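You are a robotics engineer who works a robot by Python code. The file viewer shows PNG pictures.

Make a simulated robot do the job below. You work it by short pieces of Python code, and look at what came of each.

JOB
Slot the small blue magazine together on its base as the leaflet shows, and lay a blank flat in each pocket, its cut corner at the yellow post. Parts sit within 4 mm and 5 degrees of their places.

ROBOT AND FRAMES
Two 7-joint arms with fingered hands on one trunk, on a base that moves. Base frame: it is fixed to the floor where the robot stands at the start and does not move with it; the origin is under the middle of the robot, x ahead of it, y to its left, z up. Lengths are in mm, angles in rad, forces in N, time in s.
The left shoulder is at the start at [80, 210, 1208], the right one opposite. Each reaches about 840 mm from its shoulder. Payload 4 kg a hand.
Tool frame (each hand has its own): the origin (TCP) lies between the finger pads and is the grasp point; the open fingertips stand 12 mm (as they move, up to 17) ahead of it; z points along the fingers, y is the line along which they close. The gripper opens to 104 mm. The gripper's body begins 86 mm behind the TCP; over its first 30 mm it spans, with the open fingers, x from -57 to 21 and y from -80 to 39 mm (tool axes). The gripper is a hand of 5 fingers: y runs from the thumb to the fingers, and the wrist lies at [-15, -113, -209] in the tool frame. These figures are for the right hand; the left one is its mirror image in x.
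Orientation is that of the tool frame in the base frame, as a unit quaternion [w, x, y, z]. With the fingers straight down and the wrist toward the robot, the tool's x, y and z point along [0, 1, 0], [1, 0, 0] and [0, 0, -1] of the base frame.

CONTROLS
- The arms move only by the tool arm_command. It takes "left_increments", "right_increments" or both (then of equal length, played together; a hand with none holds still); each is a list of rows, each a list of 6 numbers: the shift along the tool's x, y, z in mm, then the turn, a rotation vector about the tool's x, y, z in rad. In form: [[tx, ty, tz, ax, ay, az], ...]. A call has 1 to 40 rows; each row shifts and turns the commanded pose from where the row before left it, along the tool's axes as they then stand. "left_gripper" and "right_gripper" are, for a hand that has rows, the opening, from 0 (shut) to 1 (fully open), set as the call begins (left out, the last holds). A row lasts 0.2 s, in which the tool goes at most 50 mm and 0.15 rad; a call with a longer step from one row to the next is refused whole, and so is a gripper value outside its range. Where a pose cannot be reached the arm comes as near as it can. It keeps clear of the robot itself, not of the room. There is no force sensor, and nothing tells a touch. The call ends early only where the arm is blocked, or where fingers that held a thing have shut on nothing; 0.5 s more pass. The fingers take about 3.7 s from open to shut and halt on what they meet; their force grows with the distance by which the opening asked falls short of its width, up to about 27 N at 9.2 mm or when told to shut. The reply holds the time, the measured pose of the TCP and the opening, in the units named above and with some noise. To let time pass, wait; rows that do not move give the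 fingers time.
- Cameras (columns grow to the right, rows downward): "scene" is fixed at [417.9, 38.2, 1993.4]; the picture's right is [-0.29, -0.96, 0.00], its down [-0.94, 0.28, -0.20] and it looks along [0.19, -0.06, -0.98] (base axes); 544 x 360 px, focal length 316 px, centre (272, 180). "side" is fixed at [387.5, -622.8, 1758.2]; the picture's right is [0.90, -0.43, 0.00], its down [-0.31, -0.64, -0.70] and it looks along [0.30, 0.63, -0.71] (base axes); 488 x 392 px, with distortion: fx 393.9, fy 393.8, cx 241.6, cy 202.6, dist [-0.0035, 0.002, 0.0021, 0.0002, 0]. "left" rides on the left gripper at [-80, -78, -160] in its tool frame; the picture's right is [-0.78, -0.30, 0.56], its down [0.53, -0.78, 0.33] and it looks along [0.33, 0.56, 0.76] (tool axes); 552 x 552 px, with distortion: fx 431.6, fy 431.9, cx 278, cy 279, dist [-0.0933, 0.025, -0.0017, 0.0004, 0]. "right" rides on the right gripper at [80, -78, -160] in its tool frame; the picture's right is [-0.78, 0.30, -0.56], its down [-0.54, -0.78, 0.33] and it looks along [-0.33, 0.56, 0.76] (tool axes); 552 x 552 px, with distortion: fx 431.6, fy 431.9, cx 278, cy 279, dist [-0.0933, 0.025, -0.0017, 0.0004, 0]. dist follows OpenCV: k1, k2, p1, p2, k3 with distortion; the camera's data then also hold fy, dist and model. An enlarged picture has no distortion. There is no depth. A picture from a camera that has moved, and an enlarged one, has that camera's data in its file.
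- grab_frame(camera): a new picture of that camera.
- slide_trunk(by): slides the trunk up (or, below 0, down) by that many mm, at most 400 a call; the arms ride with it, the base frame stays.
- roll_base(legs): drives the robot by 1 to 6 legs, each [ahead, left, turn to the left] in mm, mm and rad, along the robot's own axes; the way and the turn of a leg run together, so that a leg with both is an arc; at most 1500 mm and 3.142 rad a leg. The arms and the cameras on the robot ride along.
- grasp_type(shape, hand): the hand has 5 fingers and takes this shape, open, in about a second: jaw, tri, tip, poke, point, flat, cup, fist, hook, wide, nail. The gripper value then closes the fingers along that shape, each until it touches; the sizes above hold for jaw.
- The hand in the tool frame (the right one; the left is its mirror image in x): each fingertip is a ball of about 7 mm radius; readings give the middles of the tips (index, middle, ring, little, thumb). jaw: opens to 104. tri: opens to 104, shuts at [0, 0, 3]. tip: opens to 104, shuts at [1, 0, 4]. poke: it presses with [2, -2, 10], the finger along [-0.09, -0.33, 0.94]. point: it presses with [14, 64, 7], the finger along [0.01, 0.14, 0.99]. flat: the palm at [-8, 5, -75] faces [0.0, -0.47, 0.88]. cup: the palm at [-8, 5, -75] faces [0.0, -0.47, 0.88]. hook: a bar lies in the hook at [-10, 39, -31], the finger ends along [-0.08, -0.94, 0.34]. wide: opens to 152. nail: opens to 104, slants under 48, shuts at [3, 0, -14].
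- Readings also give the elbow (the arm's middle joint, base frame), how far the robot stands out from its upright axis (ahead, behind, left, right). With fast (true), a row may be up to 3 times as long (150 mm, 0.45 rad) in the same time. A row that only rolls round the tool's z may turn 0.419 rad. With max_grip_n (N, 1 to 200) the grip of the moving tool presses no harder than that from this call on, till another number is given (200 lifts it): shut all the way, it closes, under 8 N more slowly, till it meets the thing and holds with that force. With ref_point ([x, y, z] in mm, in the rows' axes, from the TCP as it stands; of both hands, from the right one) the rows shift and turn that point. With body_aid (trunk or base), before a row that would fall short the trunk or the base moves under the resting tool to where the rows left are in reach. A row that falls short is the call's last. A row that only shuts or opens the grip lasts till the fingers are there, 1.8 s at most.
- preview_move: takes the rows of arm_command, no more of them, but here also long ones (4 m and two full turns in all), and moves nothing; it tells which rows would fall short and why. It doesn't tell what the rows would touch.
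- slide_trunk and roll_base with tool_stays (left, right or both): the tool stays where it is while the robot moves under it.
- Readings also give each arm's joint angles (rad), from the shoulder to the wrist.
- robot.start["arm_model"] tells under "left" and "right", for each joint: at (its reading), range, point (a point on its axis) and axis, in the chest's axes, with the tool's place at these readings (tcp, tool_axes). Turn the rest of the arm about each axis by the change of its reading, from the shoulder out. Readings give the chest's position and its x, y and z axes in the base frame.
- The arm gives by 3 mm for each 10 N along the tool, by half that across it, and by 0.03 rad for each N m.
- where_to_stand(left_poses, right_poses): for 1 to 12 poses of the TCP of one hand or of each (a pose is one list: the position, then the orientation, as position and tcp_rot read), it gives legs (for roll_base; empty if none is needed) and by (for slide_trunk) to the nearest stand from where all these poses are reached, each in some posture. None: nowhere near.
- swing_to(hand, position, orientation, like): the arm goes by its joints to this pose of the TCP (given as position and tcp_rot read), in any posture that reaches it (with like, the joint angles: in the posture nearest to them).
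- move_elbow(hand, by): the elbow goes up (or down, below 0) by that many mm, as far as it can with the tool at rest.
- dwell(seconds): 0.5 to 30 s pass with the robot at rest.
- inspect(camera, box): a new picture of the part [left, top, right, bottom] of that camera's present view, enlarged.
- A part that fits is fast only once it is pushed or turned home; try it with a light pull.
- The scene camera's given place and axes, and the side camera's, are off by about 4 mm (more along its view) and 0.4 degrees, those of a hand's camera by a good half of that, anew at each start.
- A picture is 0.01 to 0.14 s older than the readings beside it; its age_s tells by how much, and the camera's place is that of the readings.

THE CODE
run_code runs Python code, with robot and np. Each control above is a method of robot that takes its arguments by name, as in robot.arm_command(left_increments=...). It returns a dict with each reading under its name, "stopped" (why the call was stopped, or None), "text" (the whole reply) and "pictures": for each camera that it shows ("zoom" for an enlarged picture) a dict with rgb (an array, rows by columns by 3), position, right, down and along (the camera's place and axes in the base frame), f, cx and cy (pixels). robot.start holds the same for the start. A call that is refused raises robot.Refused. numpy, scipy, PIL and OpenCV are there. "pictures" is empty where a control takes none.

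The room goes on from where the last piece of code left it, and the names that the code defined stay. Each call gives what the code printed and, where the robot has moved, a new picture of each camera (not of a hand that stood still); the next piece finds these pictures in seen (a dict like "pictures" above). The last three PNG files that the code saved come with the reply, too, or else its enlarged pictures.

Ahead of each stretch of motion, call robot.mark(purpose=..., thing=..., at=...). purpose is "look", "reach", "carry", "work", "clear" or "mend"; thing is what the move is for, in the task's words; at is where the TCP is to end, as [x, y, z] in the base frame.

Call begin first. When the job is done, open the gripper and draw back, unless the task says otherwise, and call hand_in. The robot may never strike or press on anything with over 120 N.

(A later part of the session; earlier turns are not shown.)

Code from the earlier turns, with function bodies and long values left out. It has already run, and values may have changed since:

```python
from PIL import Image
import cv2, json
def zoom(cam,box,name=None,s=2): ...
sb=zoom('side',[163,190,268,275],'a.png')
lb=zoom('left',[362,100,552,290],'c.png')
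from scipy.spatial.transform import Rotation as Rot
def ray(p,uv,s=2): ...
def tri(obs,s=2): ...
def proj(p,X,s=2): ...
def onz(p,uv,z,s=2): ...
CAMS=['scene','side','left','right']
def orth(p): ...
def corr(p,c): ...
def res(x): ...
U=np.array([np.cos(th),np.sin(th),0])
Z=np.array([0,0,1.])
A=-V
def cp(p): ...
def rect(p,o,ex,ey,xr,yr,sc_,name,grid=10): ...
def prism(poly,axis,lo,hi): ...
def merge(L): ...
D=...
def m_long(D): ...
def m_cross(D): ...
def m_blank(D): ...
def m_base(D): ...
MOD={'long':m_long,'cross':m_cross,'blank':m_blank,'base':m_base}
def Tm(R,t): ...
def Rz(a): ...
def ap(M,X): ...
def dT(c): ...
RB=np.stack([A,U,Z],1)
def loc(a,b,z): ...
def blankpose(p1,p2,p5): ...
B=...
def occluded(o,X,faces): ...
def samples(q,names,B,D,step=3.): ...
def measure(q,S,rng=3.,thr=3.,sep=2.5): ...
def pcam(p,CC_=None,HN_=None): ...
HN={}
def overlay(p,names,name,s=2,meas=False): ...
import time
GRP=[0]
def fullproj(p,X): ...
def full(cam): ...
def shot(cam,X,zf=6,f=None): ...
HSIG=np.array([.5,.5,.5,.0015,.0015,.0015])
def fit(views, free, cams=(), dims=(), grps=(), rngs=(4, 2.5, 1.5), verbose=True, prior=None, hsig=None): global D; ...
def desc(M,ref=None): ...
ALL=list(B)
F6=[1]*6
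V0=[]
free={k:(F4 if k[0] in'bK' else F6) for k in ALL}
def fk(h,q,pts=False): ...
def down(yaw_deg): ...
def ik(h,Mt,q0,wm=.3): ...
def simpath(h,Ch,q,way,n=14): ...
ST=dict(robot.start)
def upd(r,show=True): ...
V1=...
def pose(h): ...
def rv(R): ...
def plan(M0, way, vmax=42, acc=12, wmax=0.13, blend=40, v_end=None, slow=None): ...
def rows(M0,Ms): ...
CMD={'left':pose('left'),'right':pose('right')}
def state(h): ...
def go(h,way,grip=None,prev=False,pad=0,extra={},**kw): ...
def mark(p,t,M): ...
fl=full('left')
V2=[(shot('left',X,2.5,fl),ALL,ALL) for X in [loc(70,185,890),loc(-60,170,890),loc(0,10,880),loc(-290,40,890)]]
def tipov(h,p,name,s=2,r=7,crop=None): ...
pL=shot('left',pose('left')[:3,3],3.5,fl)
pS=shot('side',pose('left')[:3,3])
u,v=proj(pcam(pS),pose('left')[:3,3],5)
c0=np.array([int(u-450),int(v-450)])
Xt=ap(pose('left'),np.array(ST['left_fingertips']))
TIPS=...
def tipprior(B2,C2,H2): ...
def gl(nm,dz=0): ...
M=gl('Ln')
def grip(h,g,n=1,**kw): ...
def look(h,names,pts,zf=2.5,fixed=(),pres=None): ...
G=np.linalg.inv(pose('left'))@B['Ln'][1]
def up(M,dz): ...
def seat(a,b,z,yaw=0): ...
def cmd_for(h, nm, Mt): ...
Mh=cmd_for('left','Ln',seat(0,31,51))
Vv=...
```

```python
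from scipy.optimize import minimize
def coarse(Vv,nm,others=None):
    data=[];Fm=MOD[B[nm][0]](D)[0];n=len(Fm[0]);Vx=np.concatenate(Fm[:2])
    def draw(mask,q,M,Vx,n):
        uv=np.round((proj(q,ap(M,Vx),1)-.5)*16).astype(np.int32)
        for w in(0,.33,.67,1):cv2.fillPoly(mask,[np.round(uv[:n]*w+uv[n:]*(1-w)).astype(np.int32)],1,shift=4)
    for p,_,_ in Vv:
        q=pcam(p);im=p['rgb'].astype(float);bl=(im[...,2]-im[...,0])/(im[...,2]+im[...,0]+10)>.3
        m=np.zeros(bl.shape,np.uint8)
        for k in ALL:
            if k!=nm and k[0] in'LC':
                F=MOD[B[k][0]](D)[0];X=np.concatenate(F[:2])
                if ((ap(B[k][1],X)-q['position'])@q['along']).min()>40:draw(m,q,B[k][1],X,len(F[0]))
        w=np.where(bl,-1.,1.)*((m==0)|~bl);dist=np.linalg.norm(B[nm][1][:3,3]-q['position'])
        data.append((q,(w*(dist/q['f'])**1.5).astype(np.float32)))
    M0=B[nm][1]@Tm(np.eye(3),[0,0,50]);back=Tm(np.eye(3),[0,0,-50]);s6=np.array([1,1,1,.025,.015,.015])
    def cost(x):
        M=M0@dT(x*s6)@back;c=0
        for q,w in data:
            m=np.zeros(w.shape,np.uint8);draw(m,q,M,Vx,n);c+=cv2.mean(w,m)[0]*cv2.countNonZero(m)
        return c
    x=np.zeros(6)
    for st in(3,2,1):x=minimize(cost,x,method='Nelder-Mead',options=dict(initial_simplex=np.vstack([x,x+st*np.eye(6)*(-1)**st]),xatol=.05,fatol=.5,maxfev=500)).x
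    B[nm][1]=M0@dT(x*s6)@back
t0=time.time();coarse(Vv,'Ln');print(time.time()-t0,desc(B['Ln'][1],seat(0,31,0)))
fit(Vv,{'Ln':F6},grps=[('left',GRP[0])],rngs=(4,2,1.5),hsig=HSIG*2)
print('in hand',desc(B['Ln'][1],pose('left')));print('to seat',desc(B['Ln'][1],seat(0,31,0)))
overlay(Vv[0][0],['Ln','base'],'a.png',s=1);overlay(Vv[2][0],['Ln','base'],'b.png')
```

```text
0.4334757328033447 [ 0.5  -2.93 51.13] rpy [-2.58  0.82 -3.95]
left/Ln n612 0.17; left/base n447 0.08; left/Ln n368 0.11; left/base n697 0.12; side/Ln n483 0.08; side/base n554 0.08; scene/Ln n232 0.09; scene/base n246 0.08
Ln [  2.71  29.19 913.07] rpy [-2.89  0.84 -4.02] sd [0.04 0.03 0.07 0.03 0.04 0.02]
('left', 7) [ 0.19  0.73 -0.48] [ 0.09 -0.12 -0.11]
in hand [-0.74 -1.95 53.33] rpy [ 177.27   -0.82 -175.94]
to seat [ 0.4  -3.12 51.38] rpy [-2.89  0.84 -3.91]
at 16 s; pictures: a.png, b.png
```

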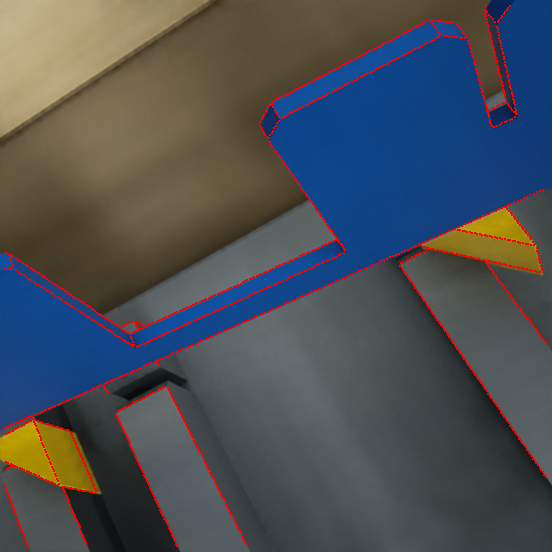

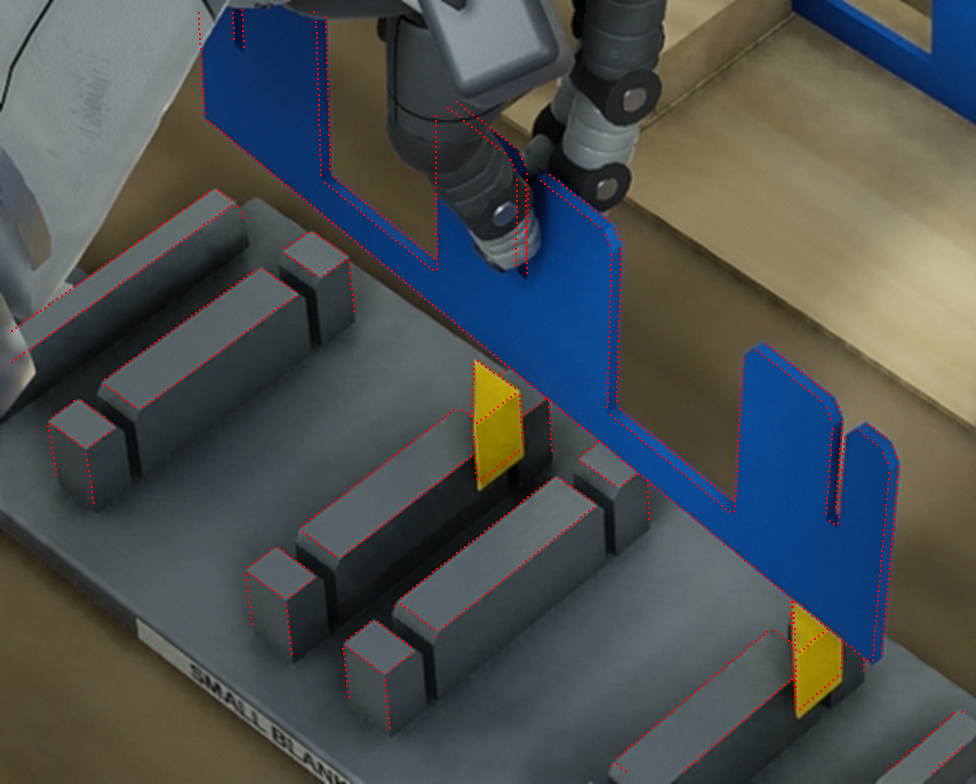

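```python
def held(h,nm,Mt,names,pts,fx,zf=2.5,co=True,pic=True):
    global G,Vv
    B[nm][1]=pose(h)@G
    Vv=look(h,[nm]+names,pts,zf=zf,fixed=[('side',fx),('scene',fx)])
    if co and nm[0]!='K':coarse(Vv,nm)
    fit(Vv,{nm:F6},grps=[(h,GRP[0])],rngs=(6,4,2,1.5),hsig=HSIG*2)
    G=np.linalg.inv(pose(h))@B[nm][1]
    print('in hand',desc(B[nm][1],pose(h)));print('TO SEAT',desc(B[nm][1],Mt))
    if pic:overlay(Vv[0][0],[nm]+names,'a.png',s=1);overlay(Vv[-2][0],[nm]+names,'b.png',s=1)
def bp(*x):return ap(B['base'][1],list(x))
r=go('left',[cmd_for('left','Ln',seat(0,32.7,49)),cmd_for('left','Ln',seat(0,31.5,28))],vmax=10,acc=6,wmax=.04,blend=4)
held('left','Ln',seat(0,31,0),['base'],[bp(85,15,50),bp(0,0,30)],loc(0,20,900))
```

```text
6 rows
left tcp [  1.99  34.96 943.1 ] err to cmd [0.36 0.27 0.15] [-0.38  0.05 -0.12] open 0.0 
 tips [[-8.8, 3.7, 4.1], [8.8, 5.3, 3.7], [24.8, -4.6, -65.5], [37.0, -6.1, -70.2], [0.1, -6.5, 3.1]] 
 q [0.243, 0.925, -1.587, 1.635, 0.234, -1.501, 1.475] chest [224.4, -44.3, 1308.2] t 17.1
left/Ln n570 0.14; left/base n431 0.10; left/Ln n338 0.17; left/base n668 0.15; side/Ln n444 0.09; side/base n527 0.11; scene/Ln n211 0.27; scene/base n281 0.07
Ln [  1.91  33.11 888.88] rpy [-0.62 -0.6   0.9 ] sd [0.04 0.03 0.07 0.04 0.05 0.02]
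('left', 8) [ 0.81  1.24 -0.3 ] [ 0.2  -0.05 -0.04]
in hand [ 1.11 -4.47 54.05] rpy [ 176.57   -0.23 -177.21]
TO SEAT [-0.41  0.79 27.19] rpy [-0.62 -0.6   1.02]
at 17 s; pictures: scene, left, side, a.png, b.png
```

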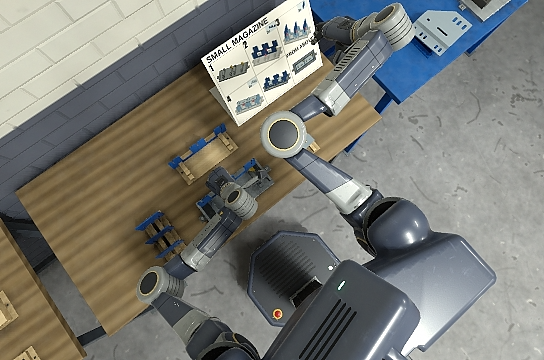

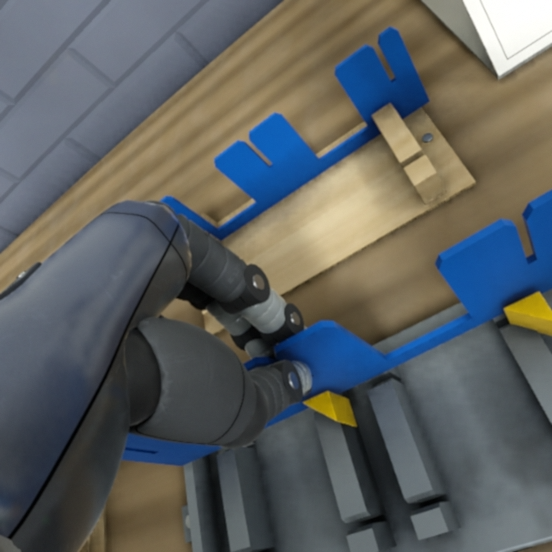

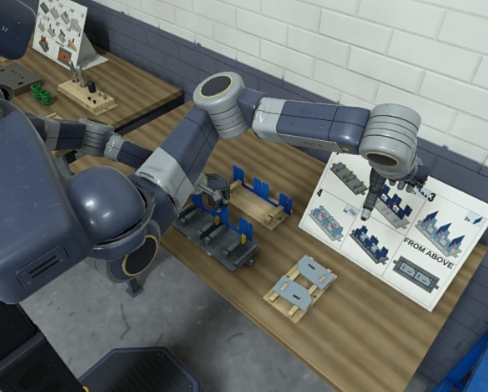

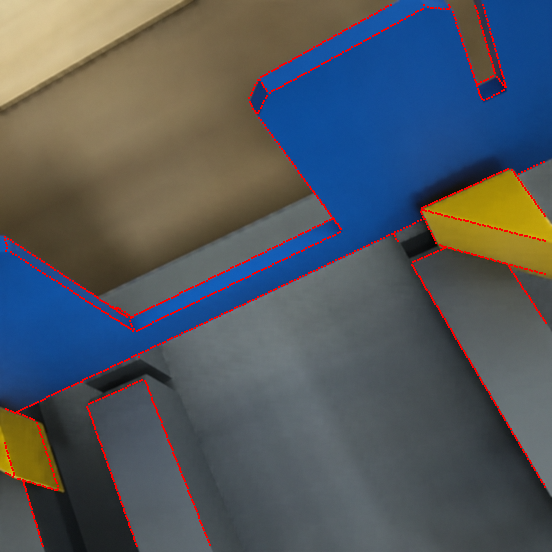

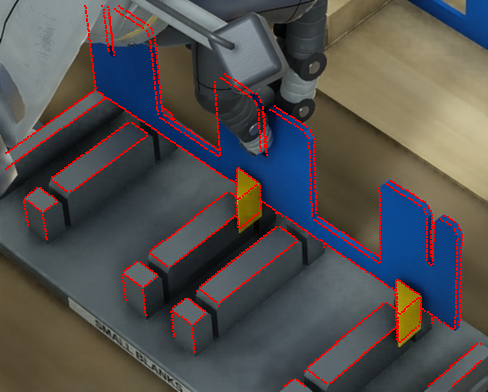

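```python
r=go('left',[cmd_for('left','Ln',seat(0,31,24)),cmd_for('left','Ln',seat(0,31,14))],vmax=5,acc=5,wmax=.02,blend=2)
held('left','Ln',seat(0,31,0),['base'],[bp(85,15,40),bp(0,0,30)],loc(0,20,900))
```

```text
5 rows
left tcp [  3.08  31.82 931.3 ] err to cmd [ 0.44 -1.5   1.53] [-0.01 -0.12 -0.08] open 0.0 
 tips [[-8.8, 3.7, 4.1], [8.8, 5.3, 3.7], [24.8, -4.6, -65.5], [37.0, -6.1, -70.2], [0.1, -6.5, 3.1]] 
 q [0.239, 0.915, -1.628, 1.616, 0.201, -1.471, 1.499] chest [223.6, -44.1, 1307.5] t 18.4
left/Ln n570 0.18; left/base n434 0.15; left/Ln n320 0.14; left/base n675 0.16; side/Ln n370 0.16; side/base n545 0.10; scene/Ln n205 0.12; scene/base n309 0.08
Ln [  3.33  32.07 875.54] rpy [ 0.04 -0.11 -0.01] sd [0.04 0.03 0.07 0.04 0.05 0.02]
('left', 9) [-0.71 -0.72  0.26] [-0.02 -0.01 -0.02]
in hand [ 0.3  -3.43 55.66] rpy [ 176.25   -0.29 -177.27]
TO SEAT [ 1.02 -0.24 13.84] rpy [ 0.04 -0.11  0.11]
at 18 s; pictures: scene, left, side, a.png, b.png
```

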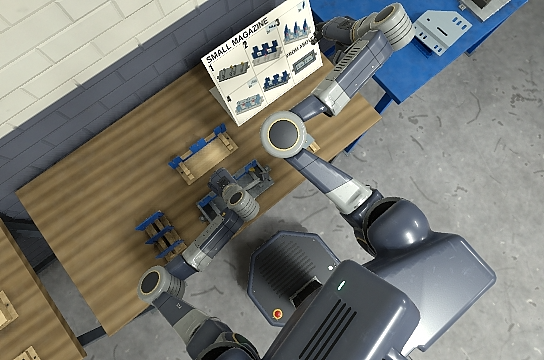

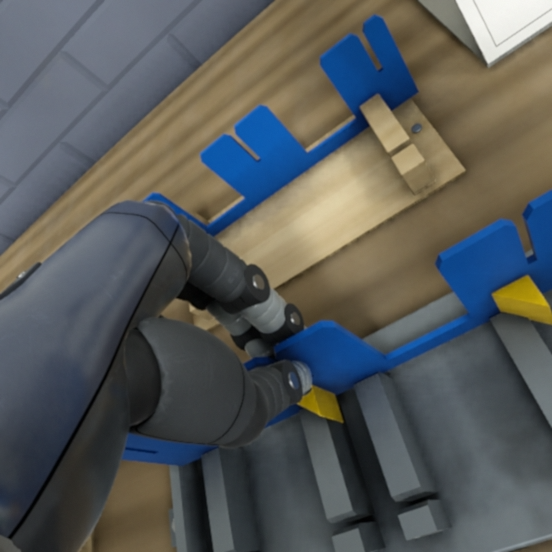

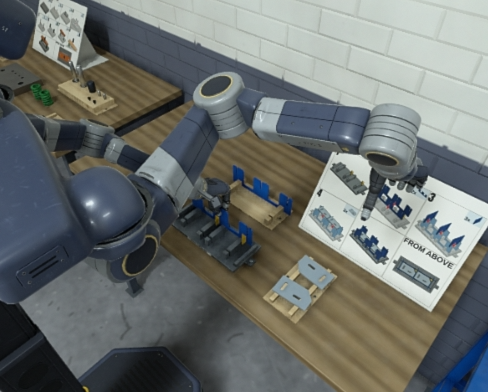

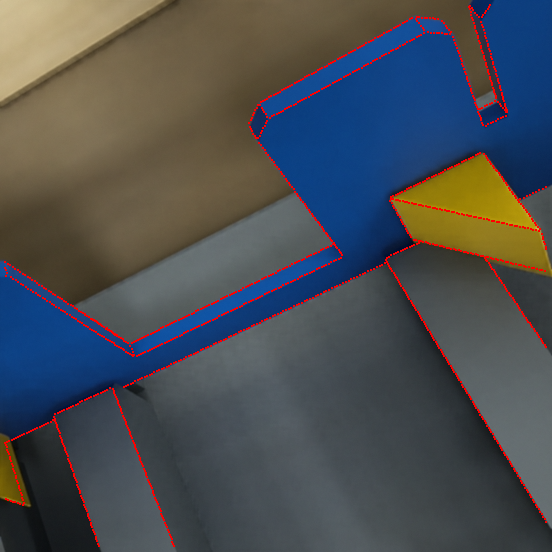

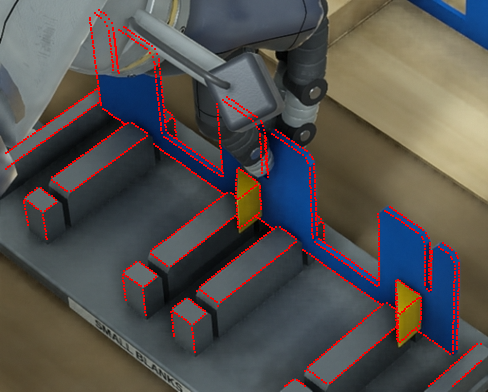

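```python
M=cmd_for('left','Ln',seat(0,31,-2.5));mark('work','long blue plate',M)
r=go('left',[cmd_for('left','Ln',seat(0,31,9)),M],vmax=6,acc=5,wmax=.02,blend=2)
held('left','Ln',seat(0,31,0),['base'],[bp(85,15,30),bp(0,0,30)],loc(0,20,900))
```

```text
4 rows
left tcp [  1.92  32.4  916.4 ] err to cmd [ 0.18 -1.2   2.97] [ 0.03 -0.23  0.03] open 0.0 
 tips [[-8.8, 3.7, 4.1], [8.0, 5.8, 3.6], [24.8, -4.6, -65.5], [37.0, -6.1, -70.2], [0.1, -6.3, 2.1]] 
 q [0.246, 0.89, -1.646, 1.588, 0.176, -1.436, 1.504] chest [222.1, -44.3, 1308.9] t 19.7
left/Ln n575 0.23; left/base n482 0.14; left/Ln n303 0.19; left/base n669 0.15; side/Ln n332 0.08; side/base n534 0.10; scene/Ln n184 0.14; scene/base n323 0.07
Ln [  2.41  32.27 861.78] rpy [-0.09 -0.2  -0.17] sd [0.04 0.03 0.07 0.04 0.05 0.02]
('left', 10) [-0.65  0.66  0.56] [ 0.02  0.06 -0.01]
in hand [ 0.07 -3.75 54.49] rpy [ 176.11   -0.19 -177.12]
TO SEAT [ 0.09 -0.04  0.09] rpy [-0.09 -0.2  -0.06]
at 20 s; pictures: scene, left, side, a.png, b.png
```

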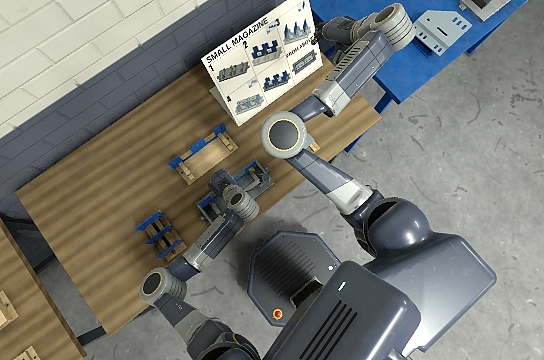

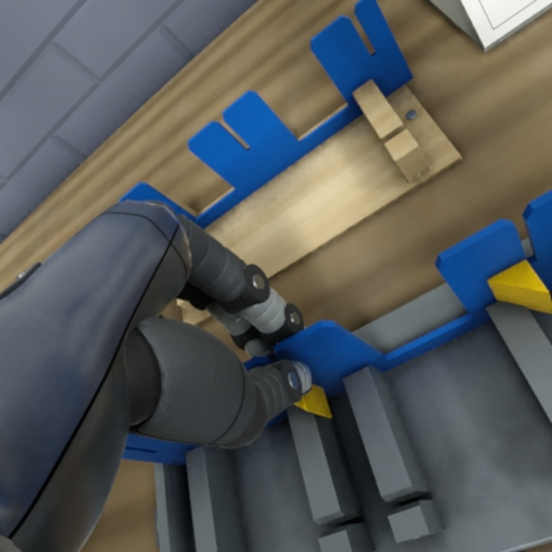

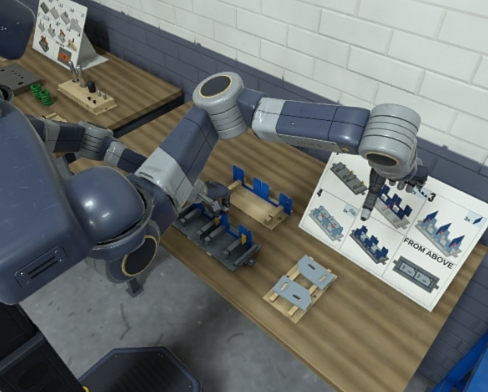

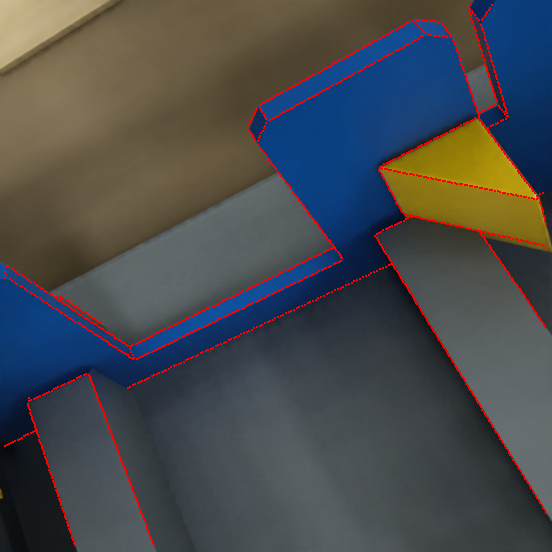

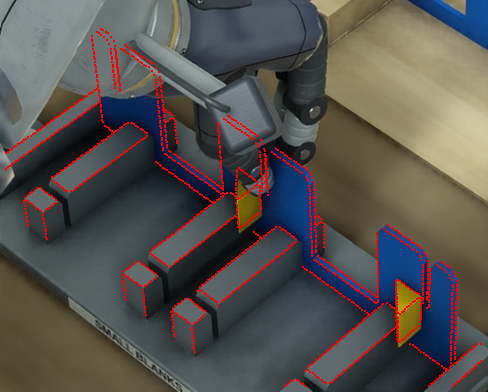

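```python
def release(h,thing,g,dz,relief=2.,wait=3):
    M0=CMD[h];M1=up(M0,relief);M2=up(M0,dz);mark('clear',thing,M2)
    Ms=[M1]*wait+plan(M1,[M2],vmax=20,acc=10)
    r=upd(robot.arm_command(**{h+'_increments':rows(M0,Ms),h+'_gripper':g}));CMD[h]=M2;state(h)
    if r['stopped']:print(r['text']);CMD[h]=pose(h)
release('left','long blue plate',.26,45)
M=gl('Lf');M[:3,3]+=1.2*U+.4*A-.8*Z;mark('reach','second long blue plate',M)
r=go('left',[up(M,62),M],vmax=35,acc=10,blend=25,slow=[(-25,0,14)])
Vv=look('left',['Lf'],[loc(90,215,890),loc(0,215,880)],fixed=[('side',loc(0,185,890))])+[(shot(c,loc(0,0,890)),['Ln','base'],ALL) for c in('side','scene')]
fit(Vv,{'Ln':F6},grps=[('left',GRP[0])],rngs=(8,4,2,1.5),hsig=HSIG*2)
print('in hand',desc(B['Lf'][1],pose('left')));print('Ln seat',desc(B['Ln'][1],seat(0,31,0)))
overlay(Vv[1][0],['Lf'],'a.png',s=1)
```

```text
left tcp [  3.45  34.58 960.6 ] err to cmd [1.72 0.99 2.17] [ 0.03 -0.23  0.03] open 29.3 
 tips [[-8.0, 20.0, 4.0], [8.0, 20.8, 4.6], [25.0, -7.2, -55.4], [36.8, -7.7, -61.7], [-0.4, -21.8, 3.6]] 
 q [0.232, 0.958, -1.576, 1.669, 0.251, -1.538, 1.468] chest [222.6, -44.2, 1308.8] t 21.6
12 rows
left tcp [  1.75 218.04 908.  ] err to cmd [-1.34  0.46 -0.69] [-0.19  0.29  0.14] open 29.3 
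 tips [[-8.0, 20.0, 4.0], [8.0, 20.8, 4.6], [24.7, -7.7, -55.8], [37.2, -9.5, -61.9], [-0.4, -21.8, 3.6]] 
 q [-0.049, 1.107, -1.356, 0.756, 0.543, -0.97, 1.026] chest [223.8, -44.7, 1309.0] t 24.3
left/Lf n644 0.23; left/Lf n419 0.14; side/Lf n486 0.18; side/Ln n449 0.09; side/base n593 0.13; scene/Ln n261 0.23; scene/base n569 0.05
Ln [  2.02  32.15 859.49] rpy [ 0.01  0.04 -0.03] sd [0.07 0.06 0.11 0.05 0.06 0.03]
('left', 12) [-1.21  0.8   0.05] [0.07 0.03 0.01]
in hand [-1.21 -1.45 53.51] rpy [-179.77    0.29 -179.85]
Ln seat [-0.3  -0.16 -2.21] rpy [0.01 0.04 0.08]
at 24 s; pictures: scene, left, side, a.png
```

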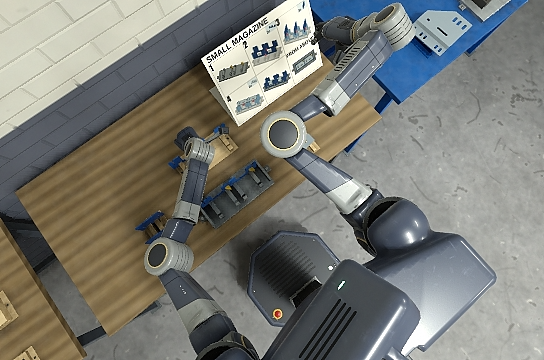

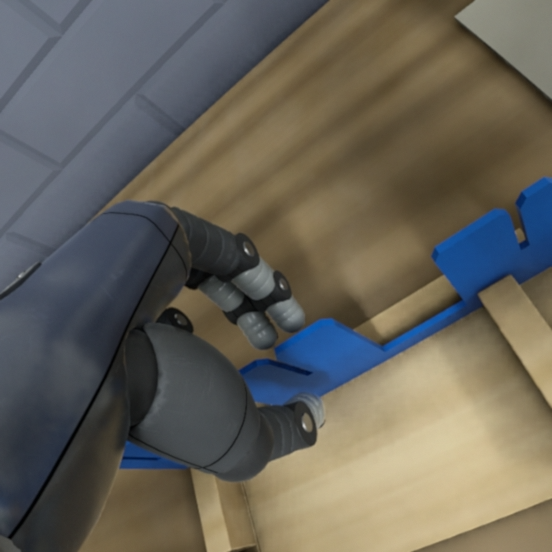

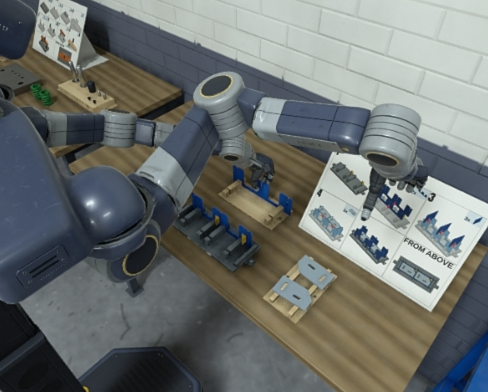

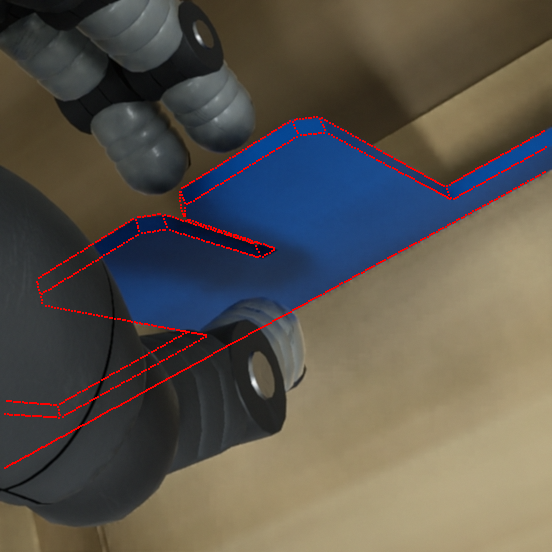

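```python
for o in ([(sb,(196,343)),(lb,(724,803))],[(sb,(348,459)),(lb,(990,483))]):
    X,e=tri([(pcam(p),uv) for p,uv in o]);print('floor',ap(np.linalg.inv(B['base'][1]),X),e)
D['bh']=24.;FZ=-2.1
M=CMD['left'].copy();M[:3,3]+=-1.2*U+.8*A
r=upd(robot.arm_command(left_increments=rows(CMD['left'],[M])+[[0.]*6]*6,left_gripper=0.));CMD['left']=M;state('left')
G=np.linalg.inv(pose('left'))@B['Lf'][1]
mark('carry','second long blue plate',cmd_for('left','Lf',seat(0,-31,FZ)))
Mh=cmd_for('left','Lf',seat(0,-31,34))
r=go('left',[up(CMD['left'],98),up(Mh,58),Mh],vmax=32,acc=8,blend=30,slow=[(0,28,12),(-30,0,14)])
held('left','Lf',seat(0,-31,FZ),['base','Ln'],[bp(85,-15,50),bp(0,-20,30)],loc(0,-15,905))
```

```text
floor [-91.44 -39.37 -13.17] [0.93 0.93]
floor [-17.89 -39.59 -12.95] [0.98 0.98]
left tcp [  3.75 217.12 907.7 ] err to cmd [-0.14  0.74 -0.99] [-0.19  0.29  0.14] open 0.0 
 tips [[-5.1, 3.6, 2.8], [8.2, 3.6, 3.9], [25.1, -7.5, -57.8], [36.5, -7.6, -65.4], [0.1, -6.7, 2.1]] 
 q [-0.052, 1.105, -1.358, 0.757, 0.539, -0.972, 1.03] chest [224.2, -44.7, 1308.9] t 26.2
19 rows
left tcp [  3.83 -31.1  951.2 ] err to cmd [ 0.44 -1.41  1.3 ] [-0.16  0.29  0.14] open 0.0 
 tips [[-9.2, 4.3, 3.0], [9.4, 2.9, 3.5], [24.9, -3.5, -66.1], [36.4, -6.0, -71.6], [-0.9, -8.1, 2.2]] 
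 q [0.246, 0.935, -1.679, 1.81, 0.281, -1.625, 1.541] chest [222.8, -44.7, 1309.3] t 30.5
left/Lf n626 0.30; left/base n255 0.16; left/Ln n446 0.26; left/Lf n500 0.18; left/base n292 0.16; left/Ln n277 0.12; side/Lf n415 0.24; side/base n339 0.12; side/Ln n152 0.38; scene/Lf n266 0.15; scene/base n294 0.07; scene/Ln n198 0.18
Lf [  2.98 -38.58 897.22] rpy [-5.99  2.03  6.88] sd [0.03 0.03 0.05 0.03 0.03 0.02]
('left', 14) [-0.13 -0.51  0.37] [-0.08 -0.03 -0.04]
in hand [ 0.58 -7.3  54.01] rpy [174.17  -1.73 173.15]
TO SEAT [ 0.81 -8.89 37.62] rpy [-5.99  2.03  7.  ]
at 30 s; pictures: scene, left, side, a.png, b.png
```

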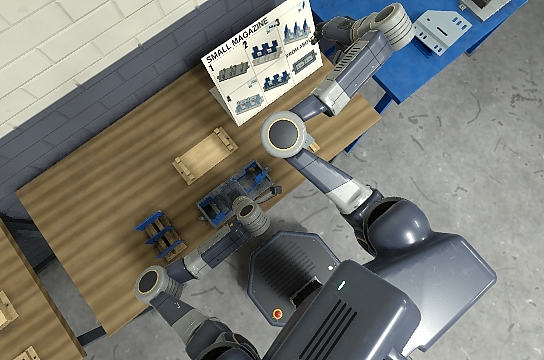

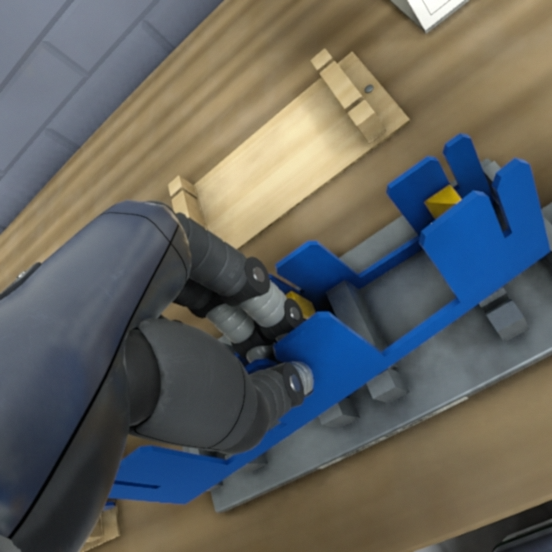

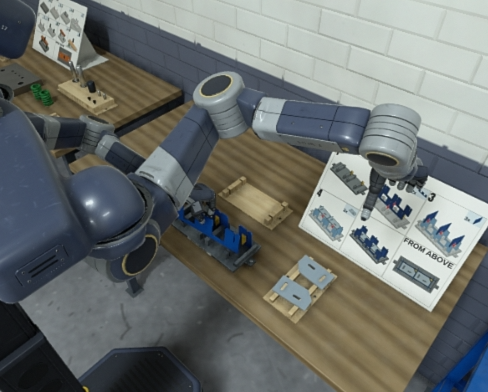

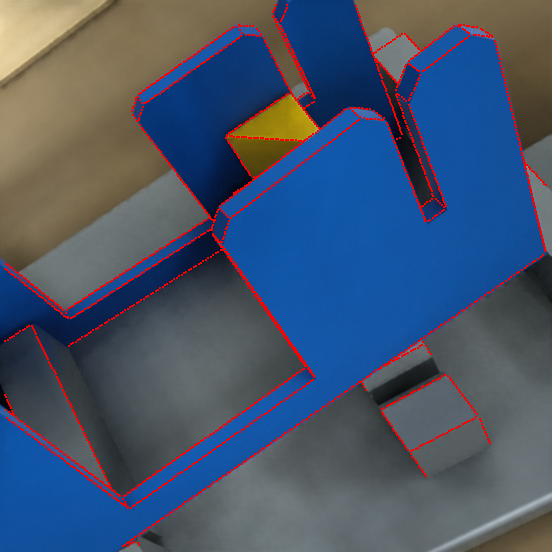

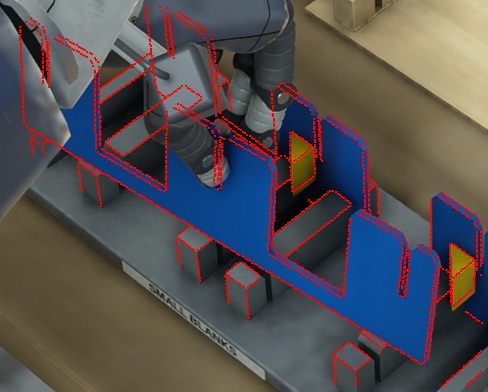

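```python
for p,uv,a in((sb,(196,343),-82),(lb,(724,803),-96),(sb,(348,459),-10),(lb,(990,483),-24)):
    zs=np.arange(-8,4,.1);e=[np.linalg.norm(proj(pcam(p),bp(a,-45,z))-uv-.5) for z in zs];print('floor',zs[np.argmin(e)].round(1),min(e).round(1))
r=go('left',[cmd_for('left','Lf',seat(0,-31,27))],vmax=10,acc=6,wmax=.04,blend=4)
held('left','Lf',seat(0,-31,FZ),['base','Ln'],[bp(85,-15,50),bp(0,-20,30)],loc(0,-15,905))
```

```text
floor -0.4 0.3
floor -0.7 6.0
floor -0.8 0.9
floor -1.0 4.8
6 rows
left tcp [  1.32 -27.71 942.3 ] err to cmd [-0.26 -1.08  0.43] [0.03 0.22 0.22] open 0.0 
 tips [[-11.3, 4.1, 3.1], [9.4, 2.9, 3.5], [24.9, -3.5, -66.1], [36.4, -6.0, -71.6], [0.6, -8.0, 2.1]] 
 q [0.358, 0.93, -1.829, 1.862, 0.134, -1.473, 1.529] chest [222.7, -44.7, 1309.3] t 32.2
left/Lf n700 0.26; left/base n313 0.18; left/Ln n417 0.20; left/Lf n563 0.28; left/base n254 0.21; left/Ln n167 0.16; side/Lf n320 0.21; side/base n311 0.11; side/Ln n262 0.37; scene/Lf n231 0.22; scene/base n335 0.08; scene/Ln n218 0.17
Lf [  0.71 -30.82 888.08] rpy [-1.83 -0.1  -5.75] sd [0.04 0.04 0.06 0.03 0.04 0.02]
('left', 15) [-0.14 -0.53 -0.37] [-0.08  0.02 -0.06]
in hand [ 1.23 -8.96 53.55] rpy [172.04  -1.1  178.81]
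TO SEAT [-1.48 -1.14 28.48] rpy [-1.83 -0.1  -5.64]
at 32 s; pictures: scene, left, side, a.png, b.png
```

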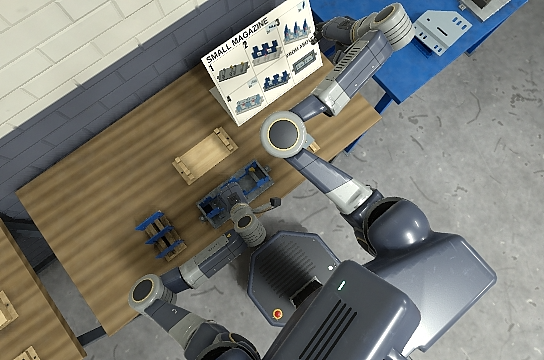

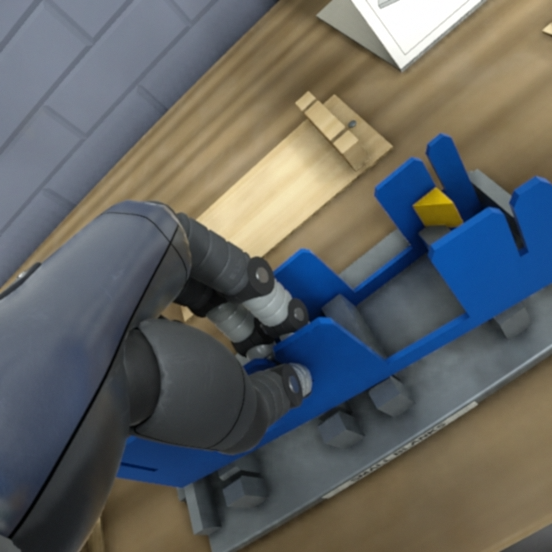

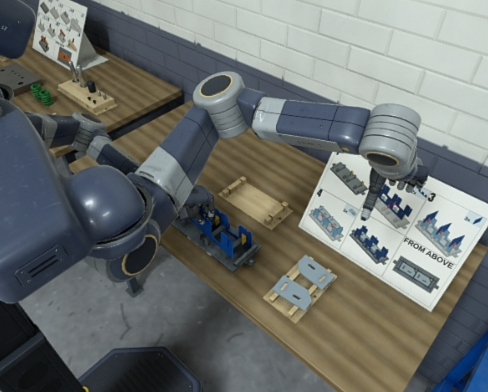

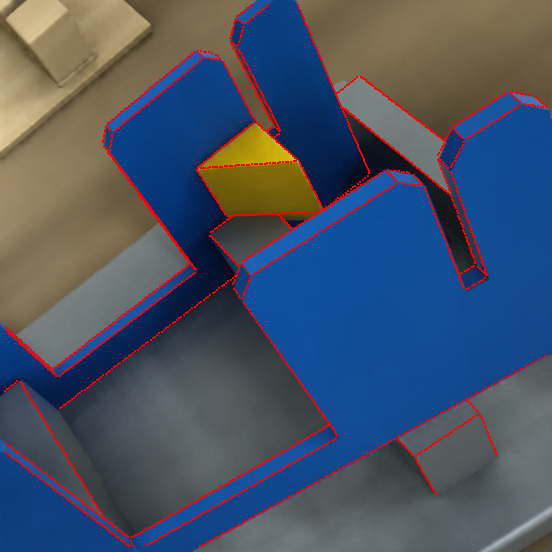

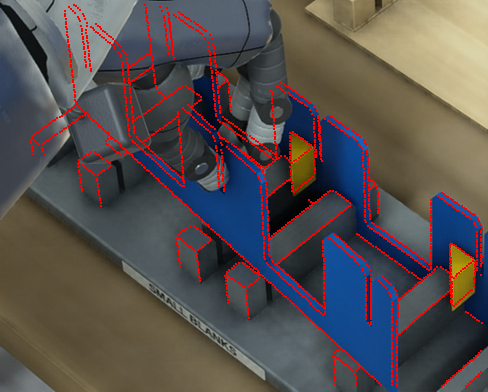

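```python
def quick(h,nm,Mt,X,names=['base']):
    global G
    B[nm][1]=pose(h)@G
    Vq=look(h,[nm]+names,[X],zf=1.8);coarse(Vq,nm)
    fit(Vq,{nm:F6},grps=[(h,GRP[0])],rngs=(5,2.5,1.5),hsig=HSIG*2,verbose=False)
    G=np.linalg.inv(pose(h))@B[nm][1];print(ST['clock'],'TO SEAT',desc(B[nm][1],Mt),np.array(ST[h+'_fingertips'])[[0,1,4]].ravel());return Vq
quick('left','Lf',seat(0,-31,FZ),bp(60,-25,50),['base','Ln'])
for i in range(3):
    upd(robot.dwell(seconds=.5));Vq=quick('left','Lf',seat(0,-31,FZ),bp(60,-25,50),['base','Ln'])
overlay(Vq[0][0],['Lf','base'],'a.png',s=1)
p=shot('side',pose('left')[:3,3],10);Image.fromarray(p['rgb']).resize((976,784),Image.LANCZOS).save('b.png')
p=shot('left',pose('left')[:3,3],3);Image.fromarray(p['rgb']).save('c.png')
```

```text
32.2 TO SEAT [-1.43 -1.14 28.36] rpy [-1.77 -0.2  -5.75] [-11.3   4.1   3.1   9.4   2.9   3.5   0.6  -8.    2.1]
32.7 TO SEAT [-2.28 -1.48 28.79] rpy [-2.41  0.18 -8.65] [-10.7   3.2   2.2   8.8   3.5   3.9   0.6  -7.6   1.8]
33.2 TO SEAT [-2.85 -1.53 29.03] rpy [-2.89  0.37 -5.92] [-8.8  4.2  3.8  8.2  3.5  3.6  0.6 -7.6  1.8]
33.7 TO SEAT [-2.58 -1.59 28.98] rpy [-2.92  0.13 -6.43] [-8.8  4.2  3.8  8.2  3.5  3.6  0.6 -7.6  1.8]
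at 34 s; pictures: scene, side, a.png, b.png, c.png
```

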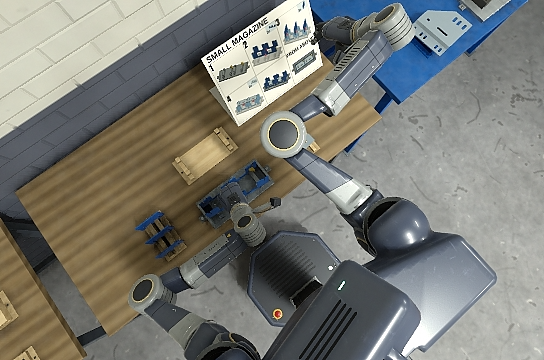

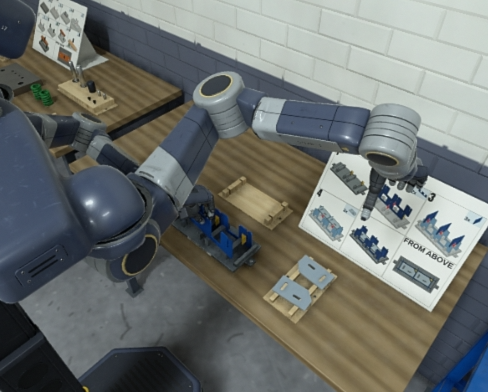

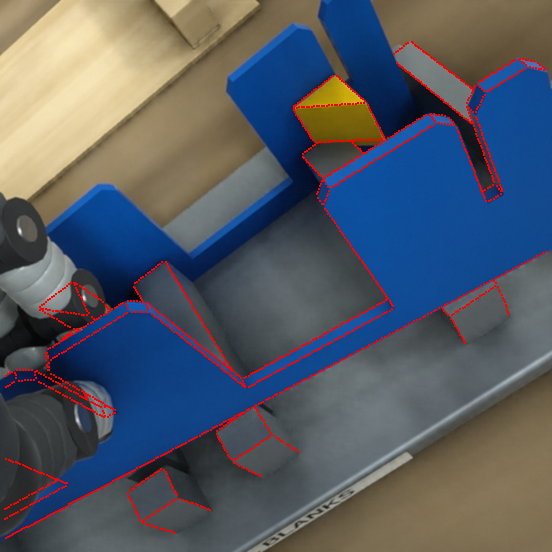

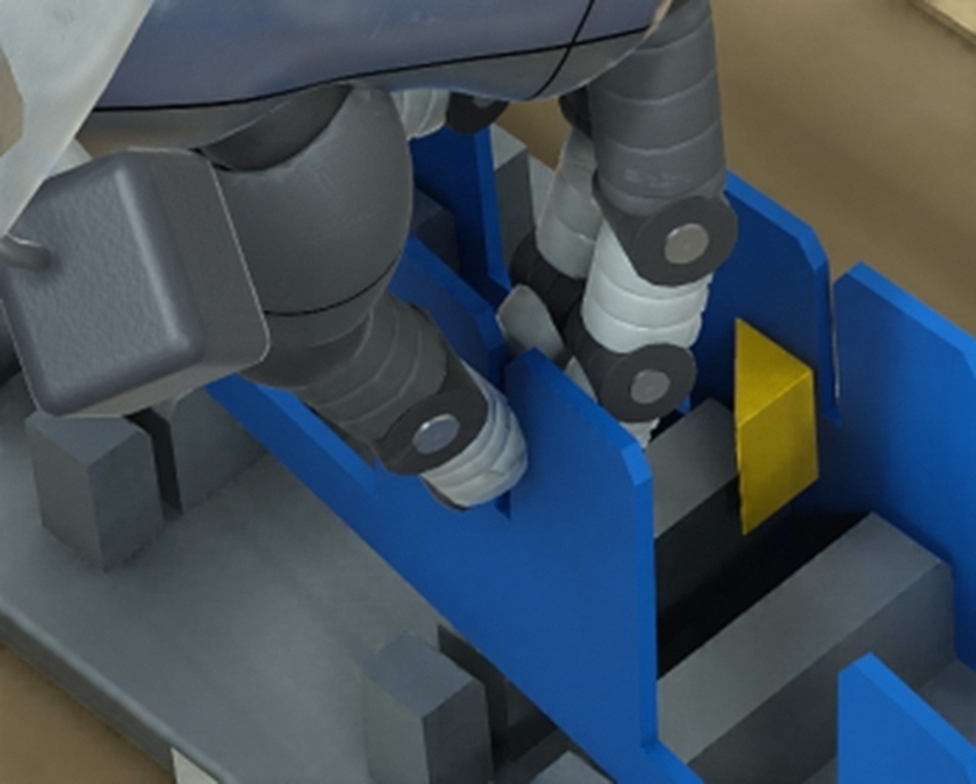

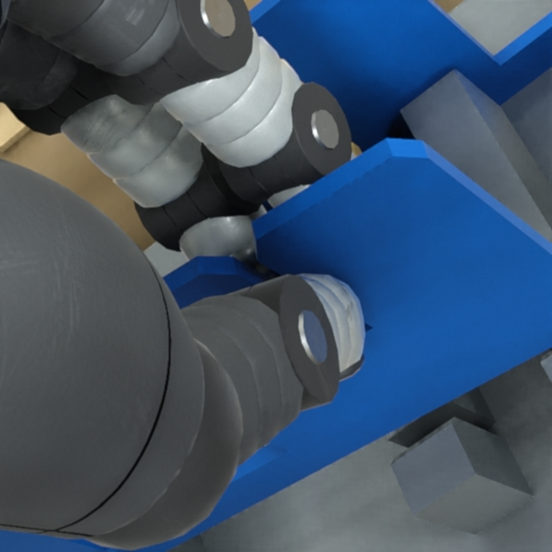

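```python
r=go('left',[cmd_for('left','Lf',seat(0,-31,26))],vmax=10,acc=6,wmax=.03,extra=dict(max_grip_n=12))
Vq=quick('left','Lf',seat(0,-31,FZ),bp(60,-25,50),['base','Ln'])
upd(robot.dwell(seconds=.5));Vq=quick('left','Lf',seat(0,-31,FZ),bp(60,-25,50),['base','Ln'])
overlay(Vq[0][0],['Lf','base'],'a.png',s=1)
```

```text
6 rows
left tcp [  3.97 -28.89 943.2 ] err to cmd [ 0.45 -0.97  2.06] [ 0.1  -0.27 -0.  ] open 0.0 
 tips [[-8.1, 4.6, 2.1], [12.3, 1.5, 4.0], [24.9, -3.5, -66.1], [36.4, -6.0, -71.6], [3.2, -9.1, 3.2]] 
 q [0.293, 0.89, -1.826, 1.841, 0.042, -1.581, 1.646] chest [222.8, -44.8, 1309.1] t 35.1
35.1 TO SEAT [-4.01  0.49 27.25] rpy [2.08 1.92 6.82] [-8.1  4.6  2.1 12.3  1.5  4.   3.2 -9.1  3.2]
35.6 TO SEAT [-3.92  0.34 27.  ] rpy [2.16 1.79 6.99] [-8.1  4.6  2.1 12.3  1.5  4.   3.2 -9.1  3.2]
at 36 s; pictures: scene, left, side, a.png
```

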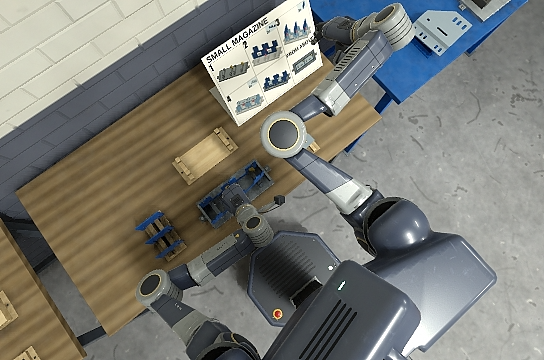

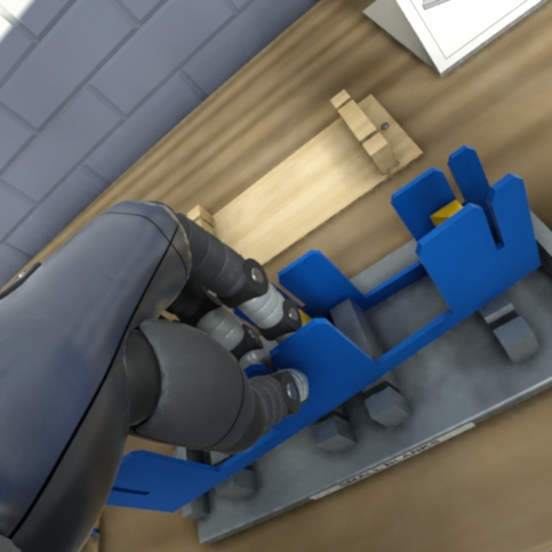

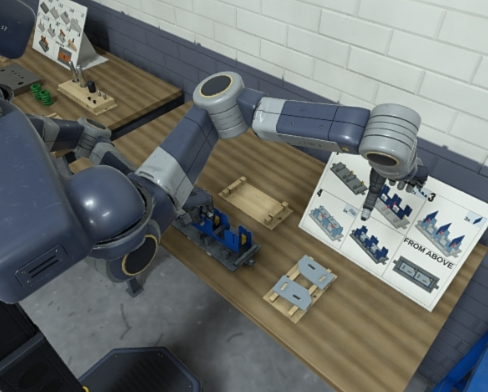

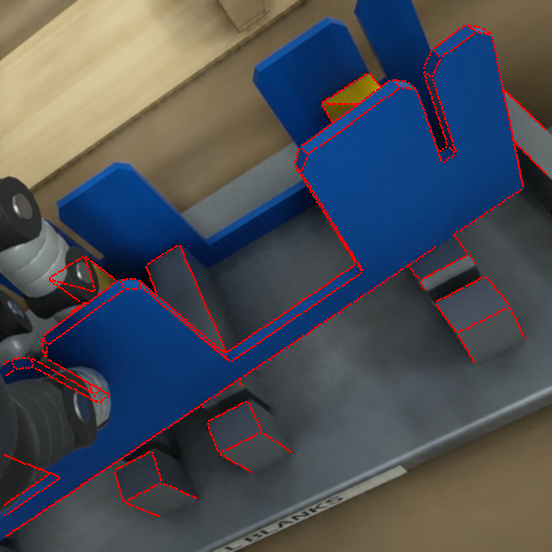

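```python
r=go('left',[up(CMD['left'],2.5),cmd_for('left','Lf',seat(0,-31,26.5))],vmax=10,acc=6,wmax=.03,blend=2)
Vq=quick('left','Lf',seat(0,-31,FZ),bp(60,-25,50),['base','Ln'])
overlay(Vq[0][0],['Lf','base'],'a.png',s=1)
```

```text
7 rows
left tcp [  4.87 -27.21 944.2 ] err to cmd [-0.79 -0.4   1.34] [0.25 0.01 0.03] open 0.0 
 tips [[-8.3, 3.4, 3.2], [7.4, 4.4, 5.1], [24.9, -3.5, -66.1], [36.4, -6.0, -71.6], [1.7, -8.3, 2.9]] 
 q [0.386, 0.925, -1.854, 1.878, 0.099, -1.433, 1.557] chest [222.7, -44.7, 1309.1] t 37.5
37.5 TO SEAT [ 2.24  0.01 28.62] rpy [ 0.33 -1.98 -6.57] [-8.3  3.4  3.2  7.4  4.4  5.1  1.7 -8.3  2.9]
at 37 s; pictures: scene, left, side, a.png
```

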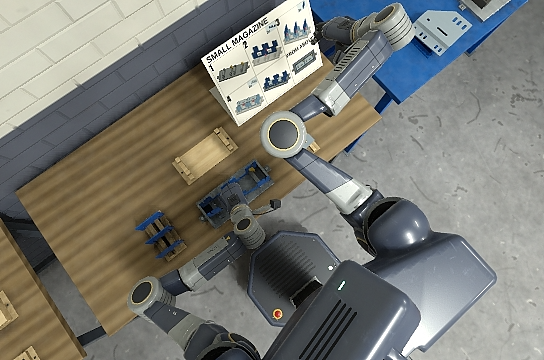

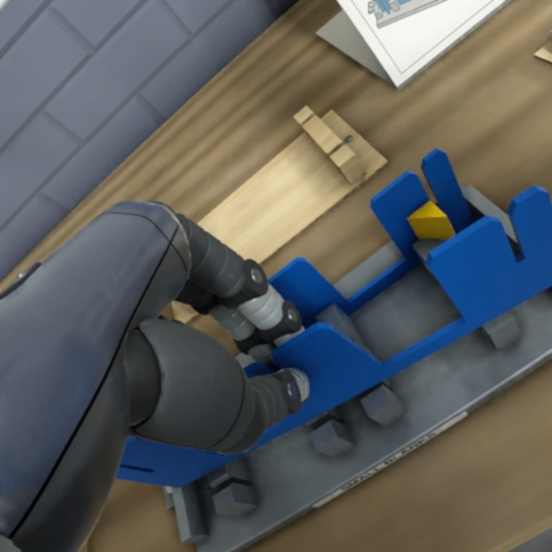

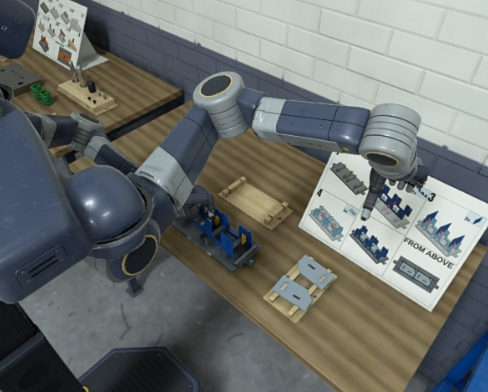

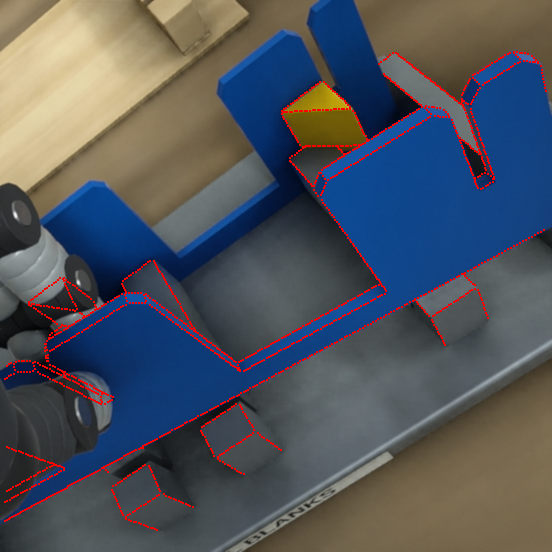

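```python
Vq=quick('left','Lf',seat(0,-31,FZ),bp(60,-25,50),['base','Ln'])
def seatr(a,b,z,r=0,p=0,y=0):return B['base'][1]@Tm(Rot.from_euler('xyz',[r,p,y],degrees=True).as_matrix(),[a,b,z])
y0=Rot.from_matrix((np.linalg.inv(B['base'][1])@B['Lf'][1])[:3,:3]).as_euler('xyz',degrees=True)[2]
r=go('left',[cmd_for('left','Lf',seatr(1.5,-31,23.5,0,-2,y0*.65)),cmd_for('left','Lf',seatr(1,-31,22.3,0,-2,0))],vmax=5,acc=6,wmax=.018,blend=2)
Vq=quick('left','Lf',seat(0,-31,FZ),bp(60,-25,50),['base','Ln'])
overlay(Vq[0][0],['Lf','base'],'a.png',s=1)
```

```text
37.5 TO SEAT [ 2.25  0.02 28.61] rpy [ 0.32 -1.97 -6.57] [-8.3  3.4  3.2  7.4  4.4  5.1  1.7 -8.3  2.9]
8 rows
left tcp [  2.53 -28.2  940.4 ] err to cmd [-1.57 -1.71  1.76] [ 0.03 -0.28  0.01] open 0.0 
 tips [[-8.4, 4.7, 3.0], [8.3, 2.7, 5.5], [24.9, -3.5, -66.1], [36.4, -6.0, -71.6], [0.6, -8.8, 3.2]] 
 q [0.34, 0.88, -1.813, 1.847, 0.073, -1.522, 1.62] chest [222.7, -44.8, 1309.1] t 39.3
39.3 TO SEAT [ 1.06  1.22 24.43] rpy [ 0.82 -1.27  1.5 ] [-8.4  4.7  3.   8.3  2.7  5.5  0.6 -8.8  3.2]
at 39 s; pictures: scene, left, side, a.png
```

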